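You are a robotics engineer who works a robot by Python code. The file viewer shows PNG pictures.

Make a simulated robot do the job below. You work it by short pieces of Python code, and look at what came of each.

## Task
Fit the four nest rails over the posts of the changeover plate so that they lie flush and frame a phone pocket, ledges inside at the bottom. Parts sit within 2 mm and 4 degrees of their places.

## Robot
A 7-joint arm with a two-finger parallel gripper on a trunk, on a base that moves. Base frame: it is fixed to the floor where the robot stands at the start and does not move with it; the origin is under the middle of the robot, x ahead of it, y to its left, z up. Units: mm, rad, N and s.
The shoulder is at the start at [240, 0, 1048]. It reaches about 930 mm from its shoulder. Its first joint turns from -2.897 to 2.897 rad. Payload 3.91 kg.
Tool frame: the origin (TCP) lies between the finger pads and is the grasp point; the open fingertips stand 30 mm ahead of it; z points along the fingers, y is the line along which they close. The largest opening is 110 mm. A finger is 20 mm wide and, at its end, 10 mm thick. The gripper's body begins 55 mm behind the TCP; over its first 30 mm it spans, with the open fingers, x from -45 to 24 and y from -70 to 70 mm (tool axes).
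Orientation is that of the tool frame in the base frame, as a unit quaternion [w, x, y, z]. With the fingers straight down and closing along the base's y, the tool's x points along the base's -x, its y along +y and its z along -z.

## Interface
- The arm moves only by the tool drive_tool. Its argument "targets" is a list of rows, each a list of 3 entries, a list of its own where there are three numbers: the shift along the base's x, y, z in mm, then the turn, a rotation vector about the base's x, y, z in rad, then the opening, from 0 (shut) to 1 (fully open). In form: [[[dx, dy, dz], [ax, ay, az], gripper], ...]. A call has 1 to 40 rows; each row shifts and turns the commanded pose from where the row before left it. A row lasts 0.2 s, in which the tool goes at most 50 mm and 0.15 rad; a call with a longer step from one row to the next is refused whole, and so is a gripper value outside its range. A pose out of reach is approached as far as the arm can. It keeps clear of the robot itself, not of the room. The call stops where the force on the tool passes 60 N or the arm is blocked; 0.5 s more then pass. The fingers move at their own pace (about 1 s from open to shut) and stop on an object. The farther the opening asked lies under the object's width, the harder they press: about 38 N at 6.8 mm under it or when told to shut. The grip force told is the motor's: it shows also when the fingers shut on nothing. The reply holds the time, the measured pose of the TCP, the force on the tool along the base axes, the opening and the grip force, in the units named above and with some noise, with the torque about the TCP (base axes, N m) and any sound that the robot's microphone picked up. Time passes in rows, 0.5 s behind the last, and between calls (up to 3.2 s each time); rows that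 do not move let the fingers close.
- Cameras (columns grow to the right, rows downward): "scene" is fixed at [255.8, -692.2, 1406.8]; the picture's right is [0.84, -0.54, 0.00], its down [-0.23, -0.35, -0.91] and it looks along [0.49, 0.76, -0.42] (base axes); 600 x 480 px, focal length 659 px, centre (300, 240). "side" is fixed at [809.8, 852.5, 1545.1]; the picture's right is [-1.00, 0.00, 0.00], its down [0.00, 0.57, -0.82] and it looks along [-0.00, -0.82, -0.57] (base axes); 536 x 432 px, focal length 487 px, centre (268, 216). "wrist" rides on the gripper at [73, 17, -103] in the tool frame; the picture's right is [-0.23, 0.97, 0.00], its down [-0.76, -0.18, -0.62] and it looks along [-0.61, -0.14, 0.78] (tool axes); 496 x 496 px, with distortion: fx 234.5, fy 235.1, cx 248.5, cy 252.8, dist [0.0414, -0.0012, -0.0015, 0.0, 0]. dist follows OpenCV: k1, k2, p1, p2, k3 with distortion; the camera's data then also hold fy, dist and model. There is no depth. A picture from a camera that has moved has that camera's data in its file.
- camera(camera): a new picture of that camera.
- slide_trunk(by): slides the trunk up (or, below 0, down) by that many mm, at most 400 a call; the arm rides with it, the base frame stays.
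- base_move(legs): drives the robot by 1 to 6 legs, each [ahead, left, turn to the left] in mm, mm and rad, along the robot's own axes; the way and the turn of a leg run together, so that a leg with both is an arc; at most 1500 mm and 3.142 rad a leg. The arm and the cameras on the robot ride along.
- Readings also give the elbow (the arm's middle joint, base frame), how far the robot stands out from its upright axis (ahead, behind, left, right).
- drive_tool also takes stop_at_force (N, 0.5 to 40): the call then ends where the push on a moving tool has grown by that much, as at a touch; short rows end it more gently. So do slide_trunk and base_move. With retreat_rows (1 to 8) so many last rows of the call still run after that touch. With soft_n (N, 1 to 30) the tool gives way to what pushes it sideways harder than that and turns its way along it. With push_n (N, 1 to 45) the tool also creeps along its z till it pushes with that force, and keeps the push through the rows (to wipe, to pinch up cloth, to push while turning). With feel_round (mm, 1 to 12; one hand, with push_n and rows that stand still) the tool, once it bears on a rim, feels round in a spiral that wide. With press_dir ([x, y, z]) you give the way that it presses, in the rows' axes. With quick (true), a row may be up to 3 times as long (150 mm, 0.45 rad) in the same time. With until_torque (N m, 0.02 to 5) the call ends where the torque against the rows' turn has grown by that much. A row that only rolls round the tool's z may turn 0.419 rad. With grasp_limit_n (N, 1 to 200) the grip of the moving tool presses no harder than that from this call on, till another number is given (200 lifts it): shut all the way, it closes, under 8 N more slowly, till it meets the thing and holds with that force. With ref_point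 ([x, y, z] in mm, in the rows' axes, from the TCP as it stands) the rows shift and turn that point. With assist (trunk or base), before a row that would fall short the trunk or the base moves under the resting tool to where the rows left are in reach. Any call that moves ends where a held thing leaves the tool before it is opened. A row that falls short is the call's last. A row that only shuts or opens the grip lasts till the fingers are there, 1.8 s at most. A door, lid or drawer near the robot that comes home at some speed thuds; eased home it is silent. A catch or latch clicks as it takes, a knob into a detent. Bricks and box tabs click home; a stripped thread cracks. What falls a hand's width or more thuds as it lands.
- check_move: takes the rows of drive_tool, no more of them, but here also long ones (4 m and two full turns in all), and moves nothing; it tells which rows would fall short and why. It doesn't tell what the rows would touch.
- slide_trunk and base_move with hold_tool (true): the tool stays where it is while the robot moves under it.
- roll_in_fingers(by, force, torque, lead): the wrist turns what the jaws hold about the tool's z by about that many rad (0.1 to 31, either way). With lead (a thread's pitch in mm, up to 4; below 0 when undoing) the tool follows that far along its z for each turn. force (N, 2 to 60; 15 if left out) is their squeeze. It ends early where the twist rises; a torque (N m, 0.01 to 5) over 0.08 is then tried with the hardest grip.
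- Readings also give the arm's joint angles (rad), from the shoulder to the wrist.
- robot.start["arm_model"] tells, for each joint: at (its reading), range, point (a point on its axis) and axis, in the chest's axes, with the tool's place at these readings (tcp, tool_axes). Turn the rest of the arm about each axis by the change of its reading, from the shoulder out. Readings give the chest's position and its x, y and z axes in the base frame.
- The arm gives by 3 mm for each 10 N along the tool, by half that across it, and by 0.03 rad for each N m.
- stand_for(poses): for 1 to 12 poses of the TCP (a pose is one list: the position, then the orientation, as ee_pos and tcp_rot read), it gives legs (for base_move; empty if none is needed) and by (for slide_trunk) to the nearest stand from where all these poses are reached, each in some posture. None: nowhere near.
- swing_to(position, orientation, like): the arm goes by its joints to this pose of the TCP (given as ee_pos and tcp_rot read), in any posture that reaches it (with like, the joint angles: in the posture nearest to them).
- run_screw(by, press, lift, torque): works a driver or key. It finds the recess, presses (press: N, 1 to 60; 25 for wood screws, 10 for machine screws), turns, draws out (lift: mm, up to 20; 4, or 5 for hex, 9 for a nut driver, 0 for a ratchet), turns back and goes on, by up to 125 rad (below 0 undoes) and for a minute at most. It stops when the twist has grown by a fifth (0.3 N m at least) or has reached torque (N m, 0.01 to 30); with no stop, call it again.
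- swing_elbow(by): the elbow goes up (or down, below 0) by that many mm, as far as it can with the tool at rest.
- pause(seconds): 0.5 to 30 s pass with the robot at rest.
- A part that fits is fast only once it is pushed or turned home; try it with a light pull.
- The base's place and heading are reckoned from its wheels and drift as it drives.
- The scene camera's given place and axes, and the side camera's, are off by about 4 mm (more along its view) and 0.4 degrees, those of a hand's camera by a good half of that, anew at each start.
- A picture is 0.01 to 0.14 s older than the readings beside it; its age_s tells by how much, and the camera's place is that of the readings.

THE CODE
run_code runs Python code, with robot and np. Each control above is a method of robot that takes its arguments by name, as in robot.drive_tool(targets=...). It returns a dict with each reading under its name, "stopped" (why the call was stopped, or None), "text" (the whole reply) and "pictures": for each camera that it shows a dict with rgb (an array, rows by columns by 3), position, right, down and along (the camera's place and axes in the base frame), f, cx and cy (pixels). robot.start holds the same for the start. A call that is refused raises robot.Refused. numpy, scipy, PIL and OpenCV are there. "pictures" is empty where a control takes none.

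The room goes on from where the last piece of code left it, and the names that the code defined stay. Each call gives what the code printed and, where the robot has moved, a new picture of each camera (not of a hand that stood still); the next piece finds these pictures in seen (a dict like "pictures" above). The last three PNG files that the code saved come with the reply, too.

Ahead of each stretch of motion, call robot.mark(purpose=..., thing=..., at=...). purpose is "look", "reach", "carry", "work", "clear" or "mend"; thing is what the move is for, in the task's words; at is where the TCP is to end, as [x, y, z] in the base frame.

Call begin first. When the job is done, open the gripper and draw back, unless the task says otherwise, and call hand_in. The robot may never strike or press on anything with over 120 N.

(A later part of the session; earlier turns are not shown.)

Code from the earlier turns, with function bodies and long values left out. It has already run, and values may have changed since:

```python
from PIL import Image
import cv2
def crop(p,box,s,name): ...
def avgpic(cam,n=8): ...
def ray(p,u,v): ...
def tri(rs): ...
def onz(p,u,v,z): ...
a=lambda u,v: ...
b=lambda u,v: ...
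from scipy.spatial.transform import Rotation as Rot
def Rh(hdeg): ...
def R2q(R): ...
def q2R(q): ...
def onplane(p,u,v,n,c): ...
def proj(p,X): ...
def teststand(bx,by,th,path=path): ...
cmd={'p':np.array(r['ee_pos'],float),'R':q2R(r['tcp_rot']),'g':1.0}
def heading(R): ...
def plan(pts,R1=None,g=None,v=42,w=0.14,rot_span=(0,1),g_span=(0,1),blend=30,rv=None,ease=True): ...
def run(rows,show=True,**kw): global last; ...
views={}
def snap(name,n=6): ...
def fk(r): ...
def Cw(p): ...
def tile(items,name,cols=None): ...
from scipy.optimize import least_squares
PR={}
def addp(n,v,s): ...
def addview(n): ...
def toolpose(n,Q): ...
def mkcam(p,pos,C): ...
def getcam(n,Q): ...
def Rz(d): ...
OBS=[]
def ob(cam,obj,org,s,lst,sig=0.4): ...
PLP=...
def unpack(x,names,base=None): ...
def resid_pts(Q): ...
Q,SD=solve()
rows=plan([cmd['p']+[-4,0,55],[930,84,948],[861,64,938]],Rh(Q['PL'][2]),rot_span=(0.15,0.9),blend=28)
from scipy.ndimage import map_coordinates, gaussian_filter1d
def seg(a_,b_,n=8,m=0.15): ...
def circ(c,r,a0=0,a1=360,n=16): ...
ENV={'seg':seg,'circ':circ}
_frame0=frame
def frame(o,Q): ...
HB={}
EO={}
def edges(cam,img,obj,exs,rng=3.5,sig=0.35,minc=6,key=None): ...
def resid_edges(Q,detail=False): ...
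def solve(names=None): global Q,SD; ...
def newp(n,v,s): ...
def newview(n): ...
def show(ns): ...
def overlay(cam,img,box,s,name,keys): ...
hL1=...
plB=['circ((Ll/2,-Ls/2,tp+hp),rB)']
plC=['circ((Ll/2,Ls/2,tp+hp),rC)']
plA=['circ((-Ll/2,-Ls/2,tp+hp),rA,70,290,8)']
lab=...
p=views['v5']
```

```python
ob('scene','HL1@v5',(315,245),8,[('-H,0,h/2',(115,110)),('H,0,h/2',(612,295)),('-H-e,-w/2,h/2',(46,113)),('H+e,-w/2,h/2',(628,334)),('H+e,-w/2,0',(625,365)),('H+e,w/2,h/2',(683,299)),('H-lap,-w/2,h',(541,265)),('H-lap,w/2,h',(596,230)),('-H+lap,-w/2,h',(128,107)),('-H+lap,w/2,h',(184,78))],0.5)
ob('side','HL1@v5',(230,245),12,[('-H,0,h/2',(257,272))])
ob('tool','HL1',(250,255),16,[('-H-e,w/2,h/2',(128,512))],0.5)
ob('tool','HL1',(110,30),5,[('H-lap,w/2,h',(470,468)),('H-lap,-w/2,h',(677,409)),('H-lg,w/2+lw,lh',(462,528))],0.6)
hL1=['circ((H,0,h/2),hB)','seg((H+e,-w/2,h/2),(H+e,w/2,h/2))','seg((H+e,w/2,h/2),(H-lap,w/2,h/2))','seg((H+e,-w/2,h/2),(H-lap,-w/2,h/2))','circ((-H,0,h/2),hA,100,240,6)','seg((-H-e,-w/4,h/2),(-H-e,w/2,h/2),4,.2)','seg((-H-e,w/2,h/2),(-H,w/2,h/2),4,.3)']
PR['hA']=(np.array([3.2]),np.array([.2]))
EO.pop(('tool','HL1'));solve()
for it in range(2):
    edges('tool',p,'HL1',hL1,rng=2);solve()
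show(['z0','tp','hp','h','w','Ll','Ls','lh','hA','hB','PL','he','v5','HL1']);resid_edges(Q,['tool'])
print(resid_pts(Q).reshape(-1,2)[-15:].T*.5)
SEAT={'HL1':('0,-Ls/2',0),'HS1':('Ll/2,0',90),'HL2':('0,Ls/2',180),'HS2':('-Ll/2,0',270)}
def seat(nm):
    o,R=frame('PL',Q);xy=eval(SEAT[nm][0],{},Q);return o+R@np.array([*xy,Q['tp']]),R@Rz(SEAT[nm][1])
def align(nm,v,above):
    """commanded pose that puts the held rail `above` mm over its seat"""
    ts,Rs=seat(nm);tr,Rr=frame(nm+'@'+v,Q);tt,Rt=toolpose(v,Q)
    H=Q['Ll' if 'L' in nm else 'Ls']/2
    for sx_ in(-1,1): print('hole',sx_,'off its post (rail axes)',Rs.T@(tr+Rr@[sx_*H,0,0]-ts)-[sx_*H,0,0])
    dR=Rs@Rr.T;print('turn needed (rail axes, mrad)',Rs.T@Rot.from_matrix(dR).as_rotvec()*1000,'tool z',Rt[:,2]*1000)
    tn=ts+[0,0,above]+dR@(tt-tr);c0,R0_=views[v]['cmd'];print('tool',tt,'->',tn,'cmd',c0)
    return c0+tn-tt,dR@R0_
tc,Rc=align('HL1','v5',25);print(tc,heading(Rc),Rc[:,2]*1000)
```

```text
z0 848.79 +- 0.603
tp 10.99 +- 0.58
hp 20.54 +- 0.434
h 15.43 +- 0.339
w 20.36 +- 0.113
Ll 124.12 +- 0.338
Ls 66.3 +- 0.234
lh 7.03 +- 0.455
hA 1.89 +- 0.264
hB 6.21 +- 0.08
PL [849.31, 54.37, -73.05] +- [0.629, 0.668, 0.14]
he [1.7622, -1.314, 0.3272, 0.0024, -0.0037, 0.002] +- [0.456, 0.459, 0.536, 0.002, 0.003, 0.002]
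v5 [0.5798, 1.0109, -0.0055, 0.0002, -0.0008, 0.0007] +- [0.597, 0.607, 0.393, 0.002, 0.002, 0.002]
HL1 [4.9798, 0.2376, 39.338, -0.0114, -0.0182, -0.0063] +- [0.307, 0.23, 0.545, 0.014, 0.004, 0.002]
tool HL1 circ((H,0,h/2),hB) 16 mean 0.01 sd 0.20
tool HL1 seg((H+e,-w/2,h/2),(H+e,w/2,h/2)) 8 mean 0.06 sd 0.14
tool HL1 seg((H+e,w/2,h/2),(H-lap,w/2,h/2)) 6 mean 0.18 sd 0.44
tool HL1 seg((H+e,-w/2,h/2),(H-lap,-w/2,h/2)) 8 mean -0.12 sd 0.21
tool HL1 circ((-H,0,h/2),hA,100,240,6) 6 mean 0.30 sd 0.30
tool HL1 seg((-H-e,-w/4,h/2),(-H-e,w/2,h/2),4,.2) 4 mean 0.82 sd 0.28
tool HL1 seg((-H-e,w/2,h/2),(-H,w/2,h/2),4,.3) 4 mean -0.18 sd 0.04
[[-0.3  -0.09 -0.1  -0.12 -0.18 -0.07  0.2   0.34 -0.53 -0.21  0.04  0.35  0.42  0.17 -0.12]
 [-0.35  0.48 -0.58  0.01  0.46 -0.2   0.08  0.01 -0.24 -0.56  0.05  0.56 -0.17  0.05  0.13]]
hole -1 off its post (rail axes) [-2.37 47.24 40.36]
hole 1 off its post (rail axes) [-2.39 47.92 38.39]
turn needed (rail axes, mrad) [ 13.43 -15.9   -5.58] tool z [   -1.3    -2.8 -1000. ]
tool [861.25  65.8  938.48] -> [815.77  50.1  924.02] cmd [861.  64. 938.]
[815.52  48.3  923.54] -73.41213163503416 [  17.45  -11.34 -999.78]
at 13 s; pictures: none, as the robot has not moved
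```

```python
def chroma(p):
    c=p['rgb'][:,:,0]-p['rgb'][:,:,2];return {'rgb':np.stack([c,0*c,0*c],2)}
EXTRA=[]
_rp=resid_pts
def resid_pts(Q): return np.concatenate([_rp(Q)]+[np.atleast_1d(f(Q)) for f in EXTRA])
def flat(nm,v):
    def f(Q):
        t,R=frame(nm+'@'+v,Q);H=Q['Ll' if 'L' in nm else 'Ls']/2
        return np.array([(t+R@[s*H,0,0])[2]-Q['z0']-0.1 for s in(-1,1)])/0.2
    EXTRA.append(f)
newview('v4');flat('HL1','v4')
OBS[:]=[o for o in OBS if not(o[0]=='tool' and o[2]=='-H-e,w/2,h/2') and not (o[0] in('v2','v3') and o[1]=='L2' and 'lg' not in o[2])]
eL2=['circ((-H,0,h),hC)','seg((-H-e,-w/2,h),(-H-e,w/2,h))','seg((-H-e,-w/2,h),(-H+20,-w/2,h))','seg((-H-e,w/2,h),(-H+12,w/2,h))']
for it in range(2):
    for v in('v2','v3','v4'): edges(v,views[v],'L2',eL2,rng=2.5)
    for v in('v2','v3'): edges(v,chroma(views[v]),'L1',hL1[1:5]+([hL1[5]] if v=='v2' else [])+hL1[6:],rng=2.5)
    edges('tool',chroma(p),'HL1',hL1[1:],rng=2.5);edges('tool',p,'HL1',hL1[:1],rng=2,key='hl1hole');solve()
show(['z0','tp','hp','h','w','e','Ll','Ls','lh','hA','hB','hC','PL','he','v4','v5','HL1']);resid_edges(Q,['tool','v2','v3','v4'])
print(resid_pts(Q).reshape(-1,2)[-15:].T*.5)
tc,Rc=align('HL1','v5',25);print(tc,heading(Rc),Rc[:,2]*1000)
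```

```text
z0 848.77 +- 0.565
tp 11.48 +- 0.567
hp 20.24 +- 0.439
h 15.28 +- 0.321
w 20.31 +- 0.078
e 10.0 +- 0.061
Ll 124.22 +- 0.323
Ls 66.27 +- 0.23
lh 7.16 +- 0.41
hA 2.1 +- 0.149
hB 6.16 +- 0.082
hC 4.14 +- 0.043
PL [849.23, 54.38, -73.05] +- [0.631, 0.665, 0.136]
he [2.1451, -1.8008, 0.3941, -0.0008, -0.0061, 0.0021] +- [0.449, 0.436, 0.537, 0.002, 0.003, 0.002]
v4 [-0.5594, -0.3113, -0.1458, -0.0003, 0.0019, -0.0006] +- [0.523, 0.445, 0.333, 0.002, 0.002, 0.002]
v5 [0.5413, 0.9272, 0.1268, 0.0009, -0.0012, 0.0006] +- [0.596, 0.604, 0.361, 0.002, 0.002, 0.002]
HL1 [5.2554, 0.2411, 39.6895, -0.013, -0.0045, -0.0032] +- [0.305, 0.231, 0.514, 0.015, 0.002, 0.002]
tool HL1 seg((H+e,-w/2,h/2),(H+e,w/2,h/2)) 8 mean -0.08 sd 0.07
tool HL1 seg((H+e,w/2,h/2),(H-lap,w/2,h/2)) 8 mean -0.11 sd 0.17
tool HL1 seg((H+e,-w/2,h/2),(H-lap,-w/2,h/2)) 8 mean 0.40 sd 0.10
tool HL1 circ((-H,0,h/2),hA,100,240,6) 5 mean -0.10 sd 0.10
tool HL1 seg((-H-e,-w/4,h/2),(-H-e,w/2,h/2),4,.2) 4 mean -0.06 sd 0.18
tool HL1 seg((-H-e,w/2,h/2),(-H,w/2,h/2),4,.3) 4 mean -0.08 sd 0.04
v2 L2 circ((-H,0,h),hC) 16 mean 0.23 sd 0.10
v2 L2 seg((-H-e,-w/2,h),(-H-e,w/2,h)) 8 mean 0.05 sd 0.07
v2 L2 seg((-H-e,-w/2,h),(-H+20,-w/2,h)) 8 mean 0.16 sd 0.05
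v2 L2 seg((-H-e,w/2,h),(-H+12,w/2,h)) 8 mean 0.01 sd 0.06
v3 L2 circ((-H,0,h),hC) 16 mean -0.04 sd 0.10
v3 L2 seg((-H-e,-w/2,h),(-H-e,w/2,h)) 8 mean -0.10 sd 0.09
v3 L2 seg((-H-e,-w/2,h),(-H+20,-w/2,h)) 8 mean 0.35 sd 0.05
v3 L2 seg((-H-e,w/2,h),(-H+12,w/2,h)) 8 mean -0.31 sd 0.03
v4 L2 circ((-H,0,h),hC) 16 mean -0.09 sd 0.14
v4 L2 seg((-H-e,-w/2,h),(-H-e,w/2,h)) 8 mean -0.00 sd 0.10
v4 L2 seg((-H-e,-w/2,h),(-H+20,-w/2,h)) 8 mean 0.44 sd 0.08
v4 L2 seg((-H-e,w/2,h),(-H+12,w/2,h)) 8 mean -0.31 sd 0.06
v2 L1 seg((H+e,-w/2,h/2),(H+e,w/2,h/2)) 8 mean -0.10 sd 0.06
v2 L1 seg((H+e,w/2,h/2),(H-lap,w/2,h/2)) 8 mean -0.21 sd 0.03
v2 L1 seg((H+e,-w/2,h/2),(H-lap,-w/2,h/2)) 8 mean 0.36 sd 0.09
v2 L1 circ((-H,0,h/2),hA,100,240,6) 6 mean 0.20 sd 0.06
v2 L1 seg((-H-e,-w/4,h/2),(-H-e,w/2,h/2),4,.2) 4 mean 0.11 sd 0.04
v2 L1 seg((-H-e,w/2,h/2),(-H,w/2,h/2),4,.3) 4 mean 0.07 sd 0.04
v3 L1 seg((H+e,-w/2,h/2),(H+e,w/2,h/2)) 8 mean 0.10 sd 0.08
v3 L1 seg((H+e,w/2,h/2),(H-lap,w/2,h/2)) 8 mean -0.14 sd 0.05
v3 L1 seg((H+e,-w/2,h/2),(H-lap,-w/2,h/2)) 8 mean 0.17 sd 0.10
v3 L1 circ((-H,0,h/2),hA,100,240,6) 6 mean 0.14 sd 0.07
v3 L1 seg((-H-e,w/2,h/2),(-H,w/2,h/2),4,.3) 4 mean -0.07 sd 0.07
tool HL1 circ((H,0,h/2),hB) 16 mean -0.02 sd 0.35
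[[-0.18 -0.04  0.07 -0.15 -0.16 -0.07  0.17  0.34 -0.46 -0.12 -0.12  0.72  0.51 -0.18  0.14]
 [ 0.16  0.3  -0.01 -0.27  0.15 -0.45 -0.05 -0.08  0.23 -0.07  0.49 -0.26  0.07 -0.09  0.31]]
hole -1 off its post (rail axes) [-2.03 47.45 38.86]
hole 1 off its post (rail axes) [-2.03 47.75 38.51]
turn needed (rail axes, mrad) [14.45 -2.8  -2.39] tool z [   -0.86    -2.06 -1000.  ]
tool [861.21  65.71 938.62] -> [815.7   49.84 924.92] cmd [861.  64. 938.]
[815.49  48.13 924.3 ] -73.22446221281746 [  14.64    1.52 -999.89]
at 13 s; pictures: none, as the robot has not moved
```

```python
def align(nm,v,above):
    ts,Rs=seat(nm);tr,Rr=frame(nm+'@'+v,Q);tt,Rt=toolpose(v,Q)
    H=Q['Ll' if 'L' in nm else 'Ls']/2
    for sx_ in(-1,1): print('hole',sx_,'off its post (rail axes)',Rs.T@(tr+Rr@[sx_*H,0,4]-ts)-[sx_*H,0,4])
    rv=Rs.T@Rot.from_matrix(Rs@Rr.T).as_rotvec();print('turn needed (rail axes, mrad)',rv*1000,'tool z',Rt[:,2]*1000)
    rv[0]=-(Rs.T@Rt[:,2])[1];dR=Rot.from_rotvec(Rs@rv).as_matrix()
    tn=ts+[0,0,above+4]+dR@(tt-tr-Rr@[0,0,4]);c0,R0_=views[v]['cmd'];print('tool',tt,'->',tn,'cmd',c0)
    return c0+tn-tt,dR@R0_
tc,Rc=align('HL1','v5',23.5);print(tc,heading(Rc),Rc[:,2]*1000)
rows=plan([tc+[6,2,5],tc],Rc,v=16,blend=10)+[[[0,0,0],[0,0,0],0.0]]*1;print(len(rows))
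run(rows);p=snap('v6',10);tile([(p,(70,20,370,300),5)],'a.png');tile([(p['scene'],(290,255,410,335),7),(p['side'],(215,215,305,305),7)],'b.png')
```

```text
hole -1 off its post (rail axes) [-2.02 47.51 38.86]
hole 1 off its post (rail axes) [-2.02 47.81 38.51]
turn needed (rail axes, mrad) [14.45 -2.8  -2.39] tool z [   -0.86    -2.06 -1000.  ]
tool [861.21  65.71 938.62] -> [816.15  49.98 923.42] cmd [861.  64. 938.]
[815.93  48.27 922.8 ] -73.22342594964343 [    2.18    -2.26 -1000.  ]
7
t: 14.8
ee_pos: [815.1, 48.3, 923.3]
tcp_rot: [0.002, 0.803, -0.596, 0.001]
force: [-1.1, 0.2, -0.3]
ft_torque: [0.01, -0.01, 0.01]
grip_width: 18.9
finger_force: 37.9
joint angles: [-1.381, 1.714, 1.356, 2.419, 1.312, 1.6, 0.22]
elbow: [611.8, 346.8, 1107.6]
joints allow a turn about the tool's z of: [2.793, -2.094]
trunk travel left (down, up): [-563.0, 119.0]
robot x, y, heading: [268.2, 4.8, 0.004]
stands out: [607.0, 340.0, 410.0, 340.0]
chest position: [407.3, 2.3, 1049.0]
chest axes: [[1.0, 0.0028, -0.0001], [-0.0028, 1.0, 0.0], [0.0001, 0.0, 1.0]]
cmd [815.93  48.27 922.8 ] -73.22 stopped: None
cam in tool [  71.96   16.84 -102.68] [-0.2258, 0.9743, 0.0014, -0.7615, -0.1757, -0.6238, -0.6075, -0.1419, 0.7815]
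at 15 s; pictures: scene, wrist, side, a.png, b.png
```

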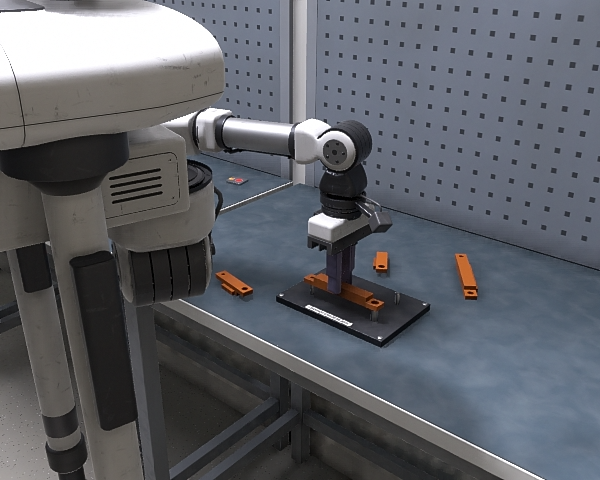

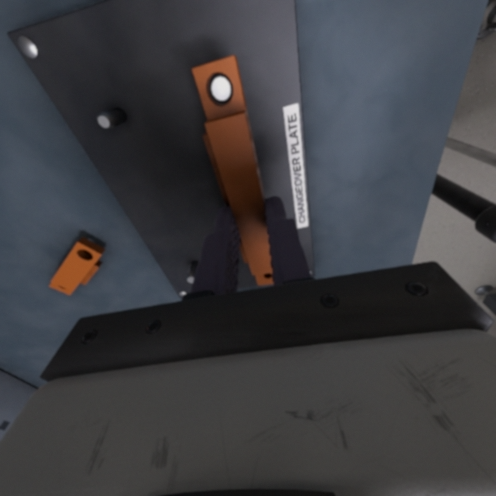

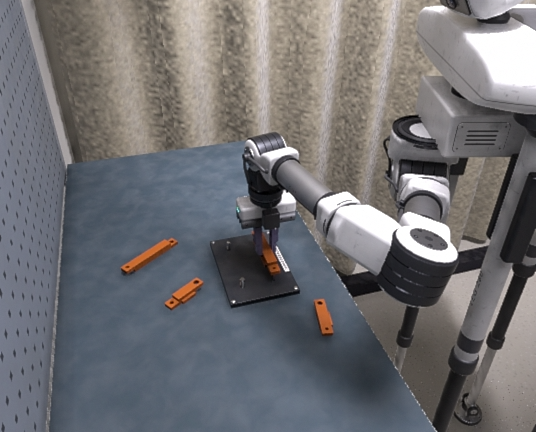

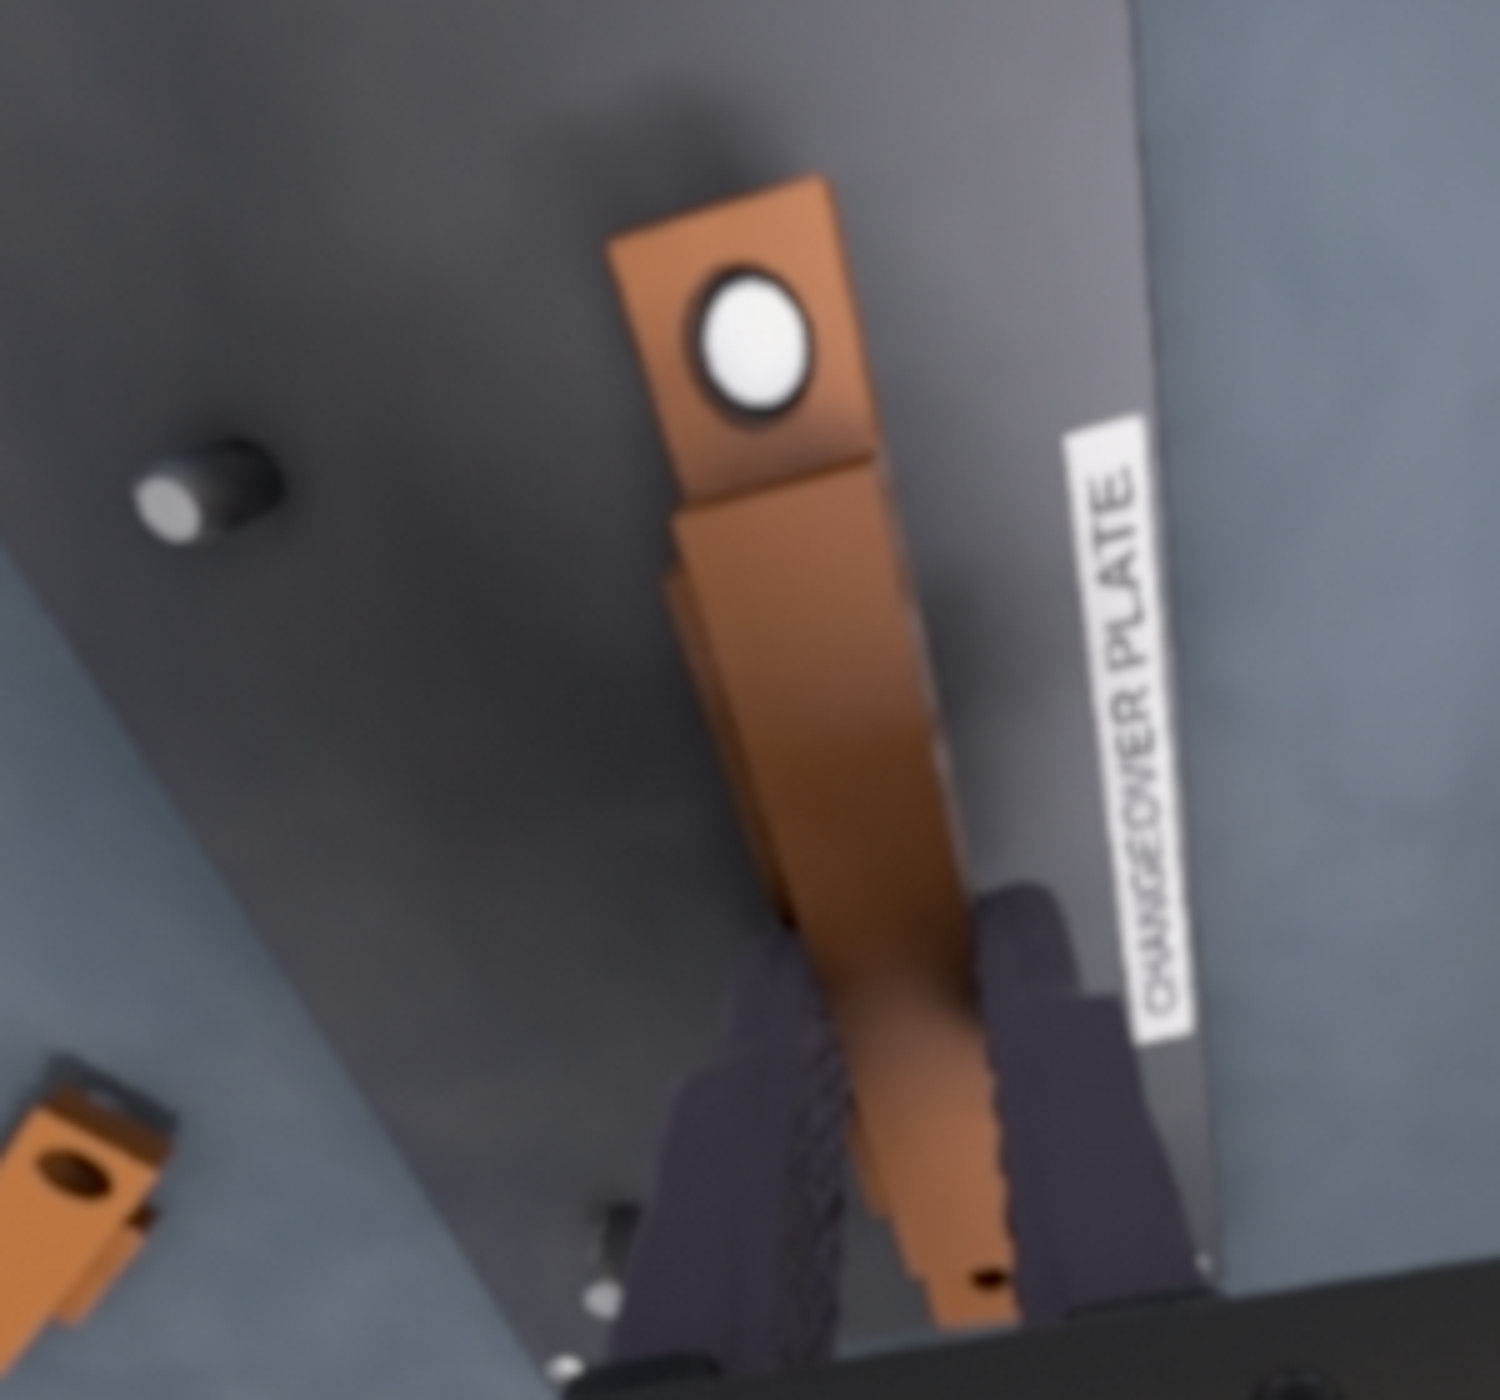

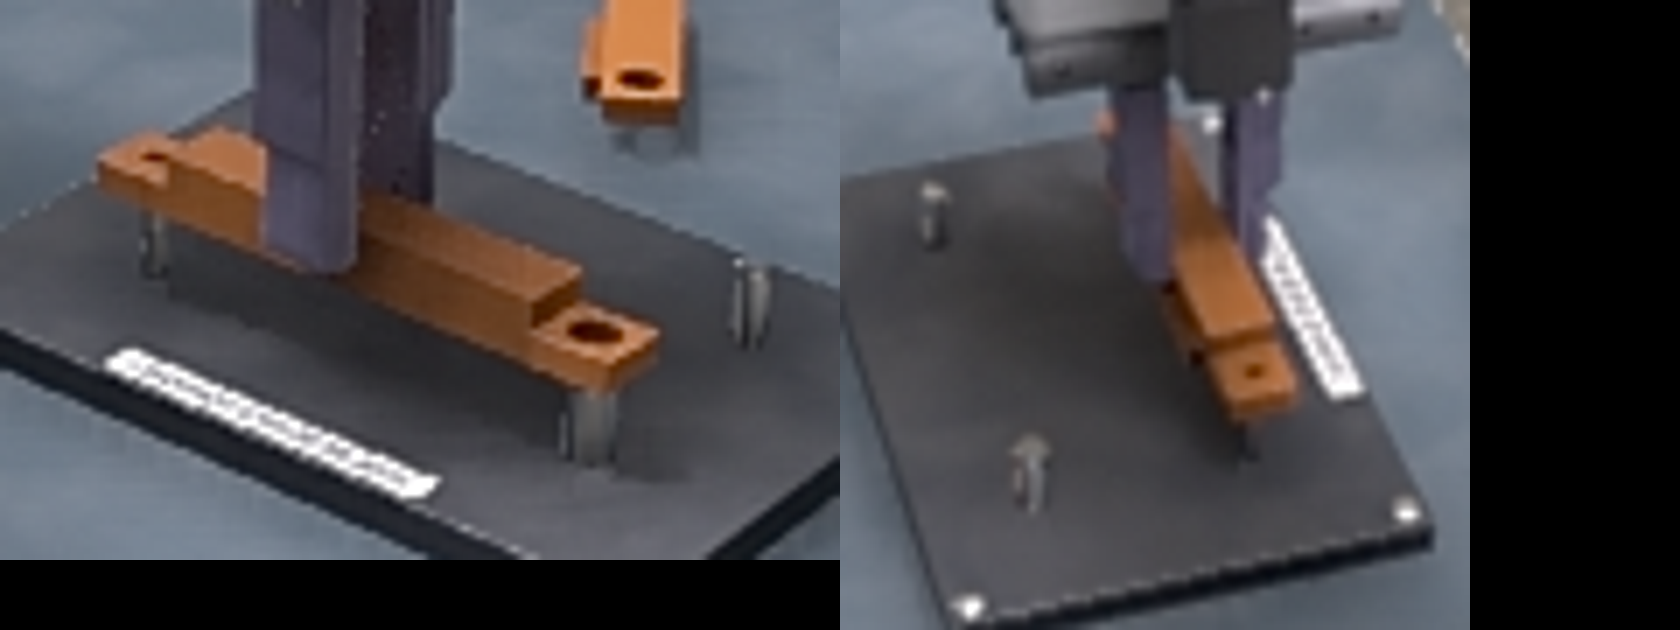

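```python
newview('v6')
ob('v6','PL',(70,20),5,[(PLP['D'],(605,1299)),(PLP['scrD'],(566,1368))],0.6);ob('v6','S1',(70,20),5,[('-H,0,h',(74,1173))])
ob('scene','HL1@v6',(290,255),7,[('-H,0,h/2',(156,157)),('H,0,h/2',(594,331))]);ob('side','HL1@v6',(215,215),7,[('-H,0,h/2',(414,371))])
def blue(p): return {'rgb':p['rgb'][:,:,[2,2,2]]}
for it in range(2):
    edges('v6',blue(p),'PL',plB+plC+lab,rng=3-it);solve()
show(['z0','tp','hp','h','w','e','Ll','Ls','PL','he','v5','v6','HL1']);resid_edges(Q,['v6'])
print(resid_pts(Q).reshape(-1,2)[-7:].T*.5)
tc,Rc=align('HL1','v6',21.5);print(tc,heading(Rc),Rc[:,2]*1000)
```

```text
z0 848.72 +- 0.559
tp 11.41 +- 0.504
hp 20.3 +- 0.352
h 15.23 +- 0.316
w 20.32 +- 0.076
e 10.01 +- 0.06
Ll 124.28 +- 0.305
Ls 66.3 +- 0.207
PL [849.08, 54.5, -73.06] +- [0.538, 0.583, 0.122]
he [2.2611, -1.7194, 0.4182, -0.0004, -0.0068, 0.0023] +- [0.437, 0.408, 0.526, 0.002, 0.002, 0.002]
v5 [0.3943, 1.0251, 0.0792, 0.0004, -0.0008, 0.0007] +- [0.5, 0.514, 0.33, 0.002, 0.002, 0.001]
v6 [0.4523, -0.1777, 0.5641, 0.0009, -0.0008, -0.0002] +- [0.55, 0.556, 0.364, 0.002, 0.002, 0.001]
HL1 [5.2497, 0.2378, 39.6345, -0.0123, -0.0045, -0.0028] +- [0.304, 0.231, 0.508, 0.015, 0.002, 0.002]
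v6 PL circ((Ll/2,-Ls/2,tp+hp),rB) 16 mean -0.07 sd 0.10
v6 PL circ((Ll/2,Ls/2,tp+hp),rC) 16 mean -0.04 sd 0.12
v6 PL seg((bx,by0,tp),(-bx,by0,tp),12,.05) 12 mean 0.01 sd 0.13
v6 PL seg((bx,by1,tp),(-bx,by1,tp),12,.05) 12 mean 0.06 sd 0.13
v6 PL seg((bx,by0,tp),(bx,by1,tp),4,.25) 4 mean -0.01 sd 0.00
v6 PL seg((-bx,by0,tp),(-bx,by1,tp),4,.25) 4 mean -0.02 sd 0.04
[[ 0.69 -2.97  0.14 -0.19  0.1   0.08  0.16]
 [ 0.11  0.51  0.13  0.11  0.53  0.35  0.33]]
hole -1 off its post (rail axes) [ 0.51 -0.9  23.73]
hole 1 off its post (rail axes) [ 0.51 -0.62 23.45]
turn needed (rail axes, mrad) [11.94 -2.23 -2.26] tool z [    1.04    -2.08 -1000.  ]
tool [815.4   49.3  923.34] -> [815.98  50.09 921.24] cmd [815.93  48.27 922.8 ]
[816.51  49.06 920.7 ] -73.35272697526985 [   2.45   -4.52 -999.99]
at 15 s; pictures: none, as the robot has not moved
```

```python
def lower(tc,Rc,depth,F=8):
    rv=Rot.from_matrix(Rc@cmd['R'].T).as_rotvec();d=tc-cmd['p']
    rows=[[[d[0],d[1],d[2]*.3],list(rv),0.0],[[0,0,d[2]*.7],[0,0,0],0.0]]+[[[0,0,-1.5],[0,0,0],0.0]]*2
    rest=depth-3-2;n=int(np.ceil(rest/4));rows+=[[[0,0,-rest/n],[0,0,0],0.0]]*n+[[[0,0,-2],[0,0,0],0.0]]
    return run([[list(map(float,a_)),list(map(float,b_)),g] for a_,b_,g in rows],stop_at_force=F)
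lower(tc,Rc,22.5)
p=snap('v7');tile([(p,(70,20,370,300),4)],'a.png');tile([(p['scene'],(290,255,410,335),7),(p['side'],(215,215,305,305),7)],'b.png')
```

```text
t: 17.1
ee_pos: [816.2, 49.1, 900.9]
tcp_rot: [0.003, 0.803, -0.596, -0.001]
force: [-2.2, 0.6, 1.6]
ft_torque: [-0.04, 0.04, -0.13]
grip_width: 18.9
finger_force: 37.5
joint angles: [-1.377, 1.691, 1.424, 2.431, 1.377, 1.573, 0.22]
elbow: [609.8, 347.3, 1094.7]
joints allow a turn about the tool's z of: [2.793, -2.967]
trunk travel left (down, up): [-563.0, 119.0]
robot x, y, heading: [268.2, 4.8, 0.004]
stands out: [608.0, 340.0, 411.0, 340.0]
chest position: [407.1, 2.3, 1049.2]
chest axes: [[1.0, 0.0029, 0.0003], [-0.0029, 1.0, 0.0], [-0.0003, 0.0, 1.0]]
cmd [816.51  49.06 898.2 ] -73.35 stopped: None
cam in tool [  72.39   17.55 -103.55] [-0.2298, 0.9732, 0.0049, -0.7614, -0.1767, -0.6238, -0.6061, -0.147, 0.7816]
at 17 s; pictures: scene, wrist, side, a.png, b.png
```

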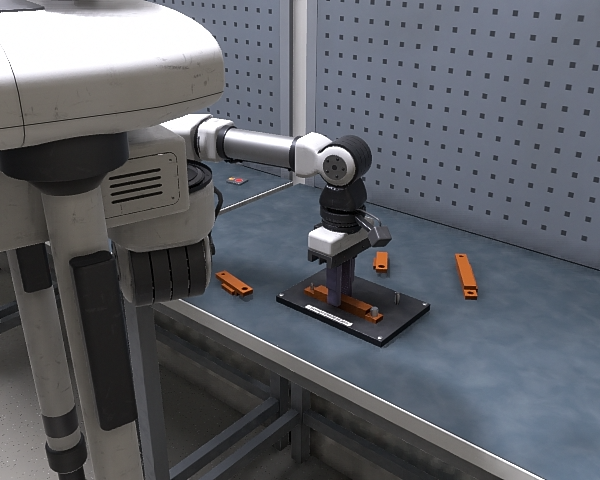

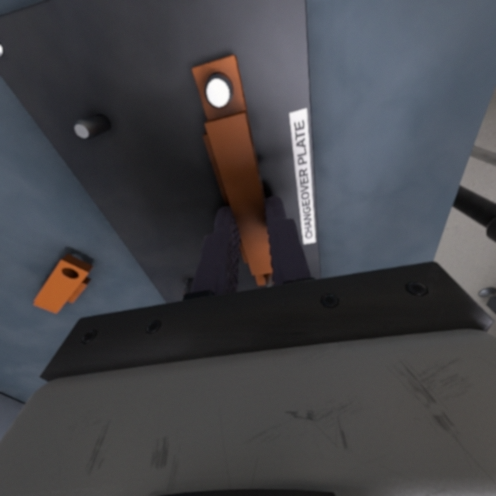

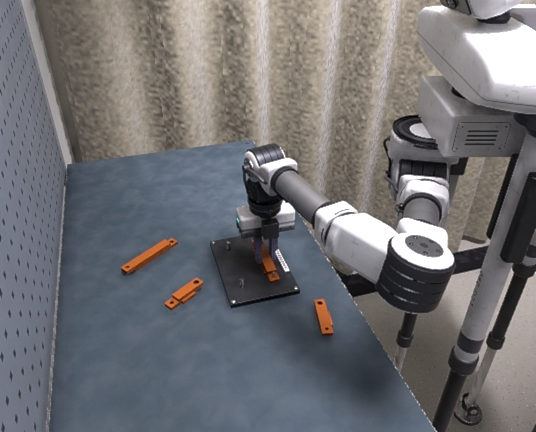

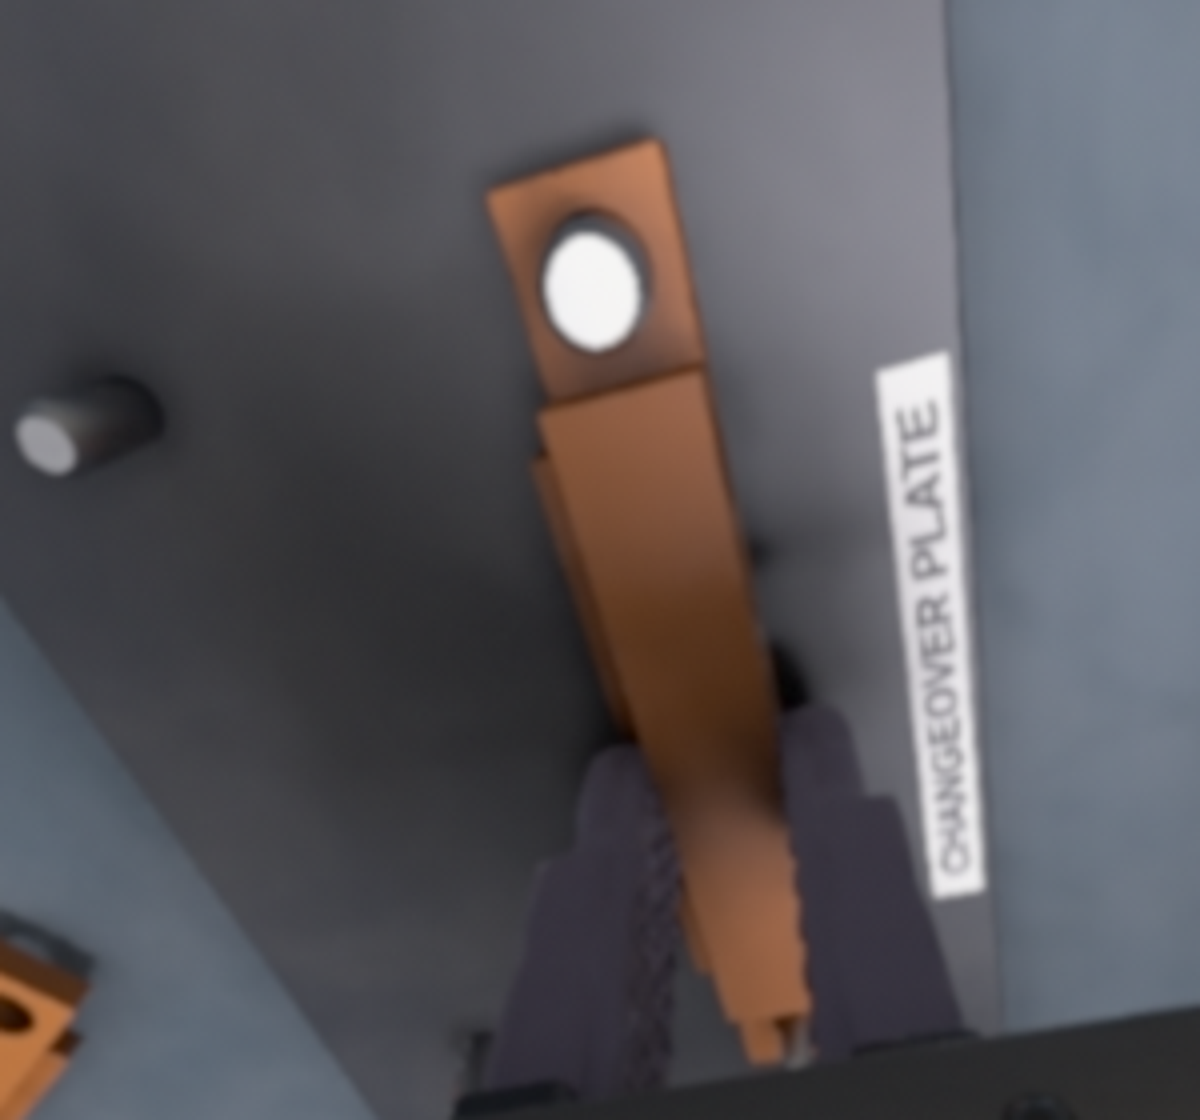

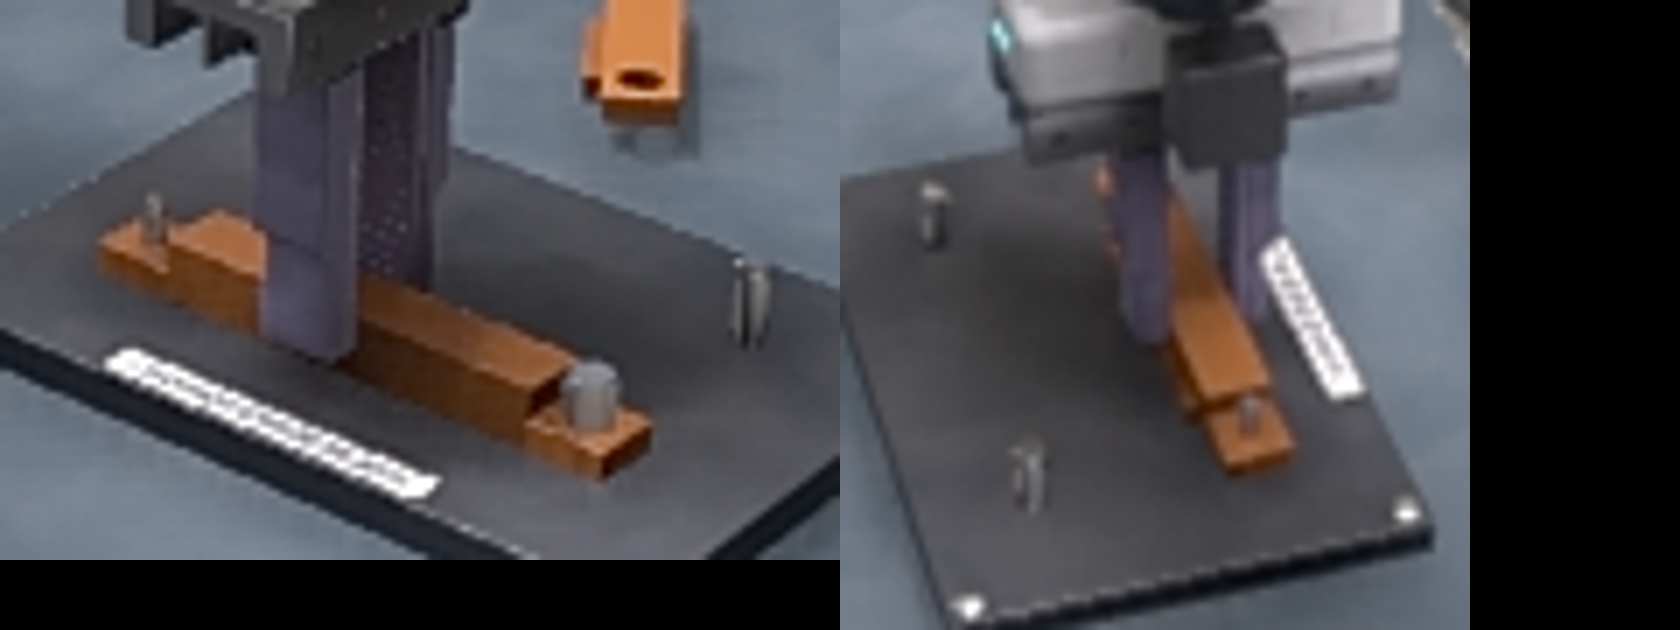

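```python
print(toolpose('v7',{})[0],toolpose('v6',{})[0])
robot.mark(purpose="work",thing="long nest rail with two low ends",at=[816,49,899])
run([[[0,0,-1.0],[0,0,0],0.0]]*4,stop_at_force=7)
p=snap('v8');print(toolpose('v8',{})[0])
newview('v8')
for it in range(2):
    edges('v8',blue(p),'PL',plB+plC+lab,rng=4-it*2);solve(['v8'])
resid_edges(Q,['v8']);align('HL1','v8',0);show(['v8'])
```

```text
[816.16  49.68 901.24] [814.95  49.48 922.77]
t: 18.6
ee_pos: [815.8, 49.1, 900.5]
tcp_rot: [0.0, 0.803, -0.596, 0.005]
force: [-0.9, -0.7, 0.5]
ft_torque: [0.02, 0.03, 0.01]
grip_width: 18.9
finger_force: 38.3
joint angles: [-1.382, 1.689, 1.422, 2.438, 1.386, 1.567, 0.216]
elbow: [605.6, 346.7, 1096.8]
joints allow a turn about the tool's z of: [2.793, -2.967]
trunk travel left (down, up): [-564.0, 118.0]
robot x, y, heading: [268.2, 4.8, 0.004]
stands out: [607.0, 340.0, 411.0, 340.0]
chest position: [407.2, 2.3, 1049.0]
chest axes: [[1.0, 0.0028, 0.0001], [-0.0028, 1.0, 0.0], [-0.0001, 0.0, 1.0]]
stopped in row 4: the force on the tool changed by as much as was asked; the commanded pose now lies on the row's line, as far along as the tool got
cmd [816.51  49.06 894.2 ] -73.35 stopped: stopped in row 4: the force on the tool changed by as much as was asked; the commanded pose now lies on the row's line, as far along as the tool got
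cam in tool [  72.33   16.84 -102.52] [-0.2296, 0.9733, 0.0011, -0.7597, -0.1784, -0.6253, -0.6084, -0.1443, 0.7804]
[816.    50.12 899.96]
v8 PL circ((Ll/2,-Ls/2,tp+hp),rB) 16 mean 0.01 sd 0.11
v8 PL circ((Ll/2,Ls/2,tp+hp),rC) 16 mean 0.12 sd 0.16
v8 PL seg((bx,by0,tp),(-bx,by0,tp),12,.05) 12 mean 0.11 sd 0.12
v8 PL seg((bx,by1,tp),(-bx,by1,tp),12,.05) 12 mean -0.10 sd 0.12
v8 PL seg((bx,by0,tp),(bx,by1,tp),4,.25) 4 mean -0.06 sd 0.04
v8 PL seg((-bx,by0,tp),(-bx,by1,tp),4,.25) 4 mean 0.01 sd 0.07
hole -1 off its post (rail axes) [0.37 0.06 0.25]
hole 1 off its post (rail axes) [0.37 0.09 0.36]
turn needed (rail axes, mrad) [ 4.72  0.91 -0.26] tool z [   8.87   -2.99 -999.96]
tool [815.89  49.71 900.04] -> [815.98  50.09 899.74] cmd [816.51  49.06 894.2 ]
v8 [-0.1126, -0.417, 0.0823, -0.0003, -0.0002, 0.0016] +- [0.092, 0.074, 0.138, 0.002, 0.002, 0.001]
at 19 s; pictures: scene, wrist, side
```

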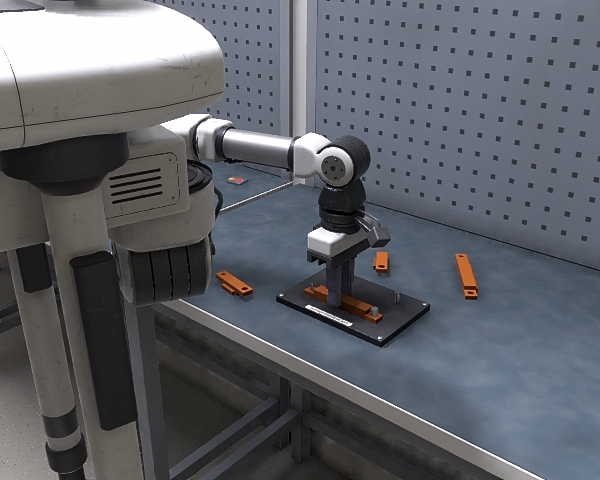

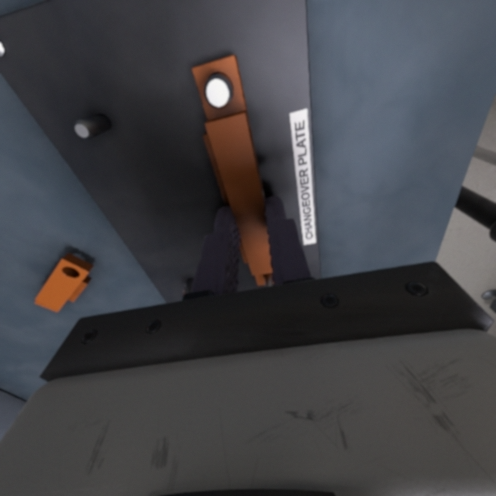

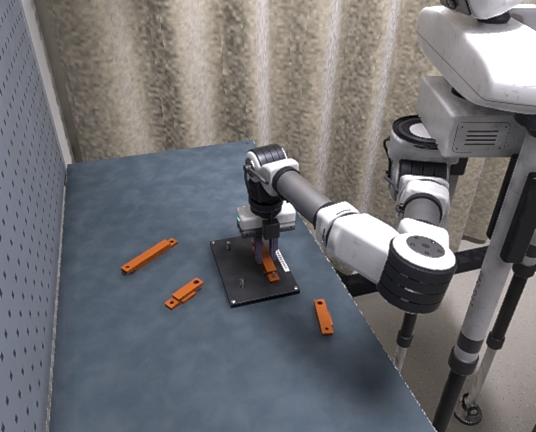

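```python
def resync(v):
    t,R=toolpose(v,{});cmd['p']=t.copy();cmd['R']=R.copy()
resync('v8')
robot.mark(purpose="clear",thing="long nest rail with two low ends",at=[816,50,925])
run([[[0,0,0],[0,0,0],36/110]],show=False)
o,Rr=frame('S1',Q);tg=o+[0,0,39.2]
robot.mark(purpose="reach",thing="short nest rail with one low end",at=list(tg))
rows=plan([cmd['p']+[0,0,50],tg+[-12,-6,58],tg+[0,0,32]],Rh(Q['S1'][2]),g=40/110,rot_span=(0.1,0.92),blend=25);print(len(rows))
print(robot.check_move(targets=rows)['text'])
run(rows);p=snap('v9');tile([(p,(130,80,380,300),5)],'a.png');tile([(p['scene'],(290,255,410,335),7),(p['side'],(215,215,305,305),7)],'b.png')
```

```text
19
every row is in reach
t: 23.6
ee_pos: [976.2, 138.5, 918.5]
tcp_rot: [0.004, 0.909, 0.417, -0.001]
force: [0.5, 0.1, 0.5]
ft_torque: [0.01, 0.01, -0.01]
grip_width: 38.9
finger_force: 0.2
joint angles: [-1.215, 1.878, 1.613, 1.838, 1.281, 1.447, -1.457]
elbow: [659.6, 313.0, 1156.9]
joints allow a turn about the tool's z of: [4.363, -1.571]
trunk travel left (down, up): [-564.0, 118.0]
robot x, y, heading: [268.2, 4.8, 0.004]
stands out: [795.0, 340.0, 386.0, 340.0]
chest position: [407.2, 2.2, 1049.1]
chest axes: [[1.0, 0.0028, 0.0001], [-0.0028, 1.0, 0.0], [-0.0001, 0.0, 1.0]]
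cmd [978.69 139.89 919.92] 49.69 stopped: None
cam in tool [  73.31   16.41 -104.18] [-0.2249, 0.9744, 0.0016, -0.7625, -0.1749, -0.623, -0.6067, -0.1414, 0.7822]
at 24 s; pictures: scene, wrist, side, a.png, b.png
```

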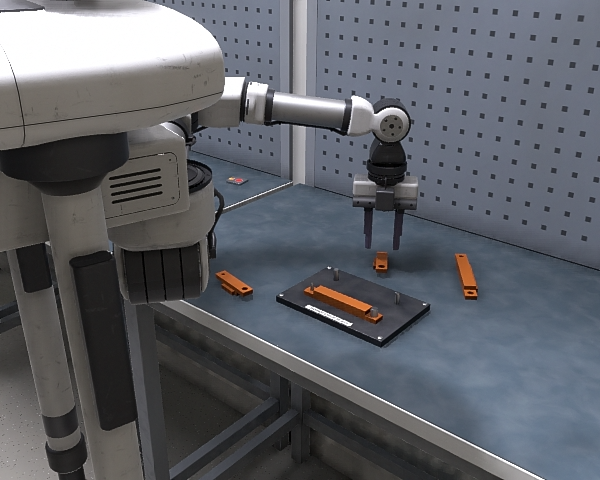

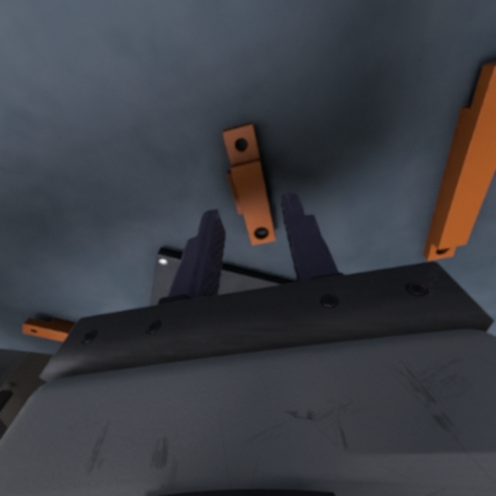

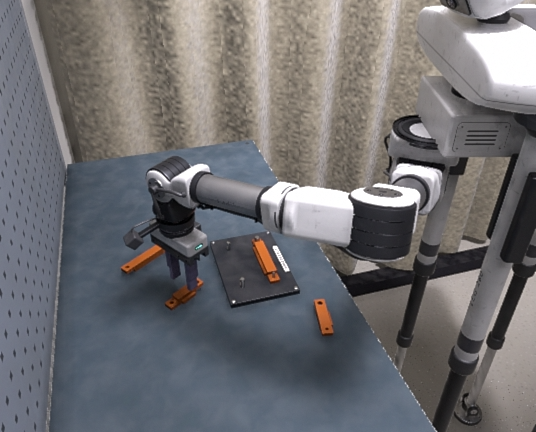

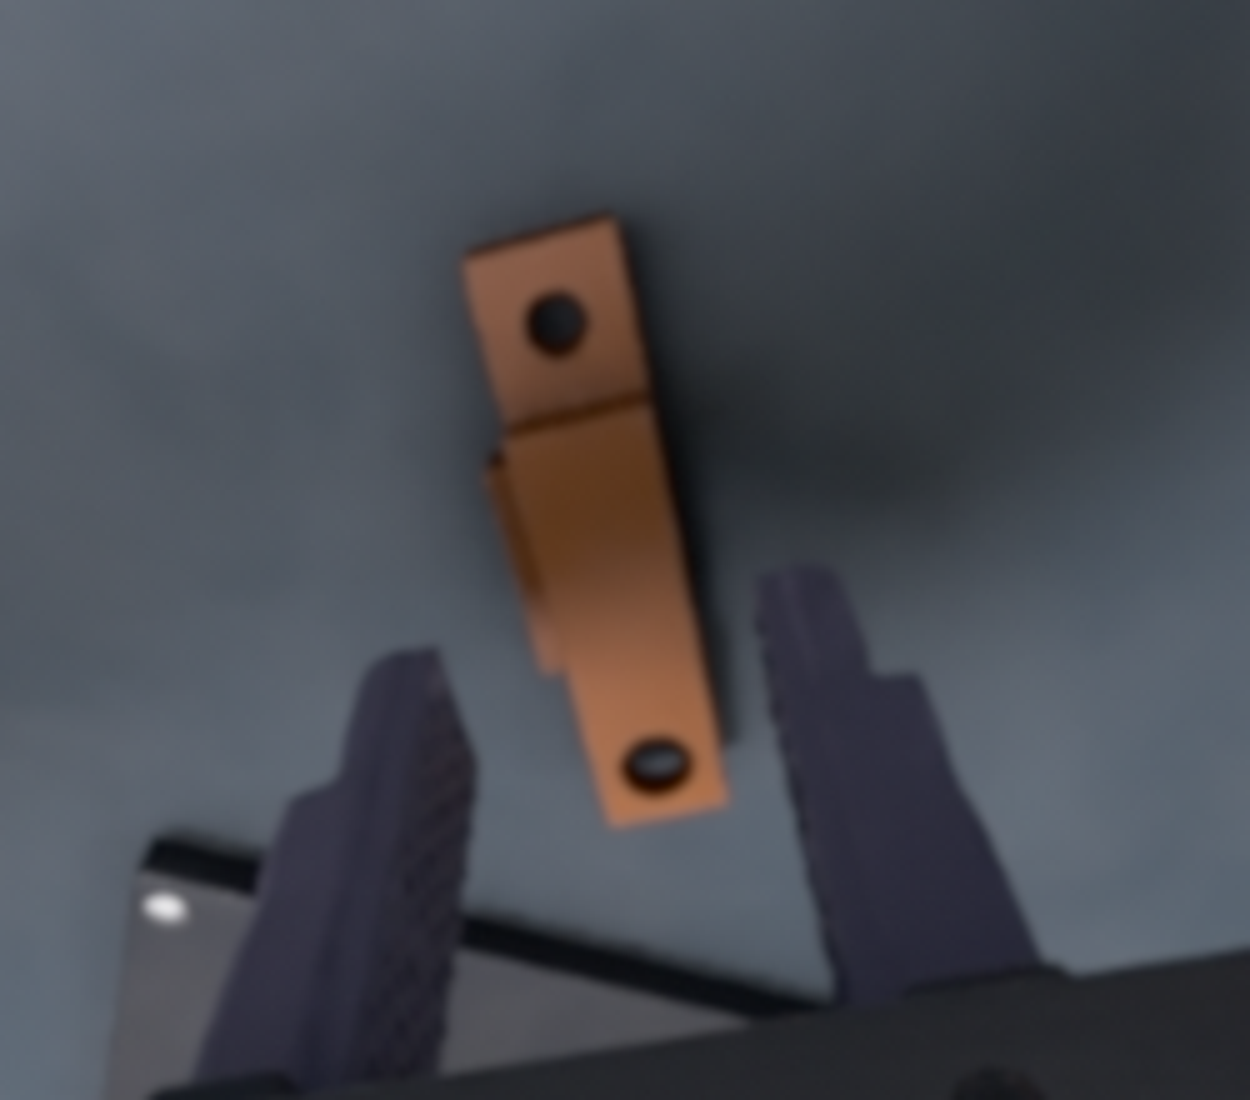

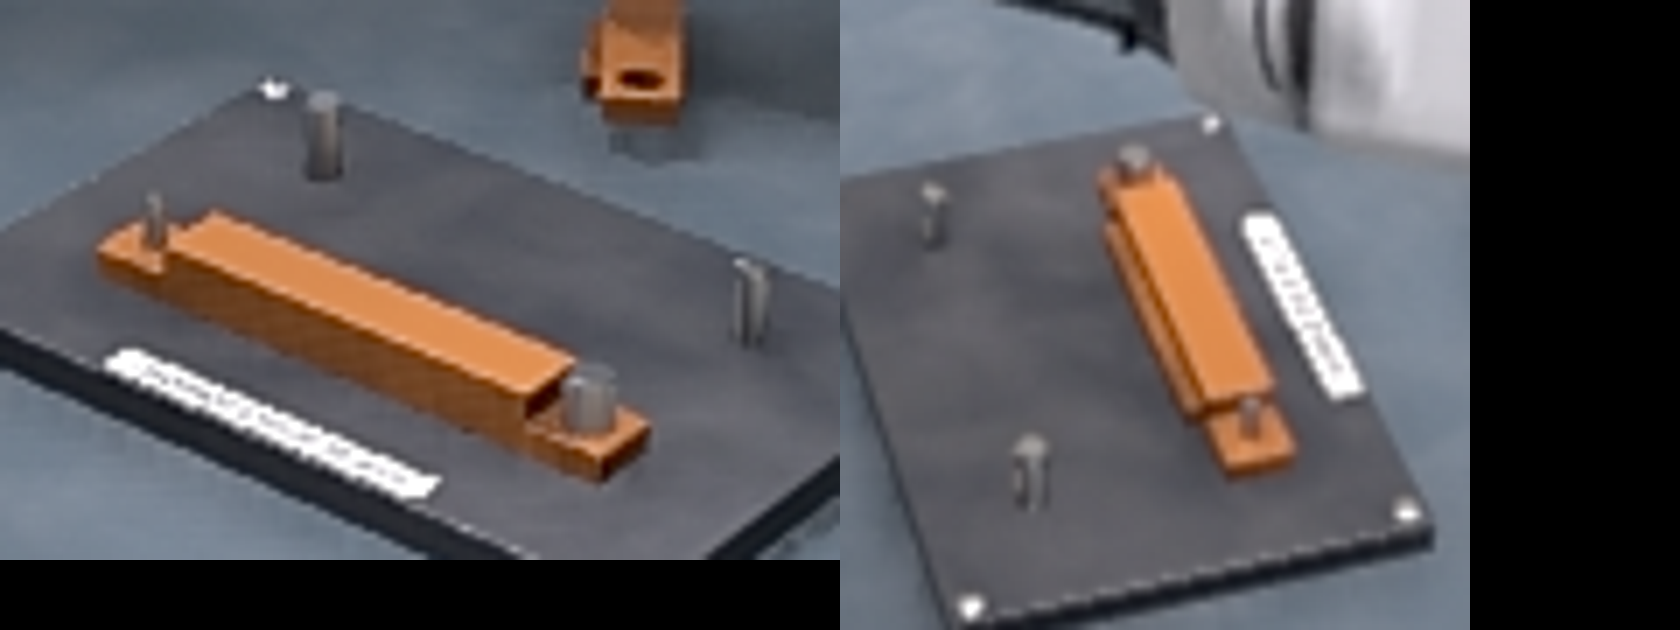

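```python
newview('v9')
ob('v9','S1',(130,80),5,[('H,0,h/2',(557,323)),('-H,0,h',(657,764)),('H-lg,w/2+lw,lh',(485,471)),('-H+lg,w/2+lw,lh',(542,678))],0.5)
ob('v9','PL',(130,80),5,[(PLP['scrD'],(165,907))],1.5)
solve(['v9','S1'])
eS1=['seg((H+e,w/2,h/2),(H-lap,w/2,h/2))','seg((H+e,-w/2,h/2),(H-lap,-w/2,h/2))','seg((-H-e,w/2,h),(-H-e,-w/2,h))','seg((-H-e,w/2,h),(-H+15,w/2,h))','seg((-H-e,-w/2,h),(-H+30,-w/2,h))']
cS1=['circ((H,0,h/2),hC)','circ((-H,0,h),hB)','seg((H+e,-w/2,h/2),(H+e,w/2,h/2))']
def red(p): return {'rgb':p['rgb'][:,:,[0,0,0]]}
edges('v9',red(p),'S1',eS1+cS1,rng=2);solve()
show(['z0','tp','hp','h','w','e','lh','Ll','Ls','S1','he','v9']);resid_edges(Q,['v9'])
t,R=toolpose('v9',Q);o,Rr=frame('S1',Q);print(t,heading(R),R[:,2]*1000,'rail bottom in tool',R.T@(o-t))
```

```text
z0 848.83 +- 0.533
tp 11.46 +- 0.467
hp 20.25 +- 0.314
h 15.29 +- 0.305
w 20.31 +- 0.07
e 10.01 +- 0.056
lh 7.24 +- 0.385
Ll 124.16 +- 0.285
Ls 66.31 +- 0.184
S1 [978.62, 139.68, 49.46] +- [0.437, 0.445, 0.163]
he [2.2027, -1.7304, 0.3482, -0.0004, -0.006, 0.0018] +- [0.406, 0.4, 0.5, 0.002, 0.002, 0.002]
v9 [0.6243, 0.5368, -0.5487, 0.0003, -0.0007, 0.0004] +- [0.544, 0.569, 0.437, 0.002, 0.002, 0.002]
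v9 S1 seg((H+e,w/2,h/2),(H-lap,w/2,h/2)) 8 mean -0.00 sd 0.13
v9 S1 seg((H+e,-w/2,h/2),(H-lap,-w/2,h/2)) 8 mean -0.03 sd 0.12
v9 S1 seg((-H-e,w/2,h),(-H-e,-w/2,h)) 8 mean -0.18 sd 0.09
v9 S1 seg((-H-e,w/2,h),(-H+15,w/2,h)) 8 mean 0.08 sd 0.08
v9 S1 seg((-H-e,-w/2,h),(-H+30,-w/2,h)) 8 mean -0.04 sd 0.23
v9 S1 circ((H,0,h/2),hC) 16 mean 0.19 sd 0.15
v9 S1 circ((-H,0,h),hB) 16 mean 0.41 sd 0.14
v9 S1 seg((H+e,-w/2,h/2),(H+e,w/2,h/2)) 8 mean 0.03 sd 0.08
[976.59 139.61 918.84] 49.449258806527446 [   1.2    -6.78 -999.98] rail bottom in tool [ 1.67  1.13 70.  ]
at 24 s; pictures: none, as the robot has not moved
```

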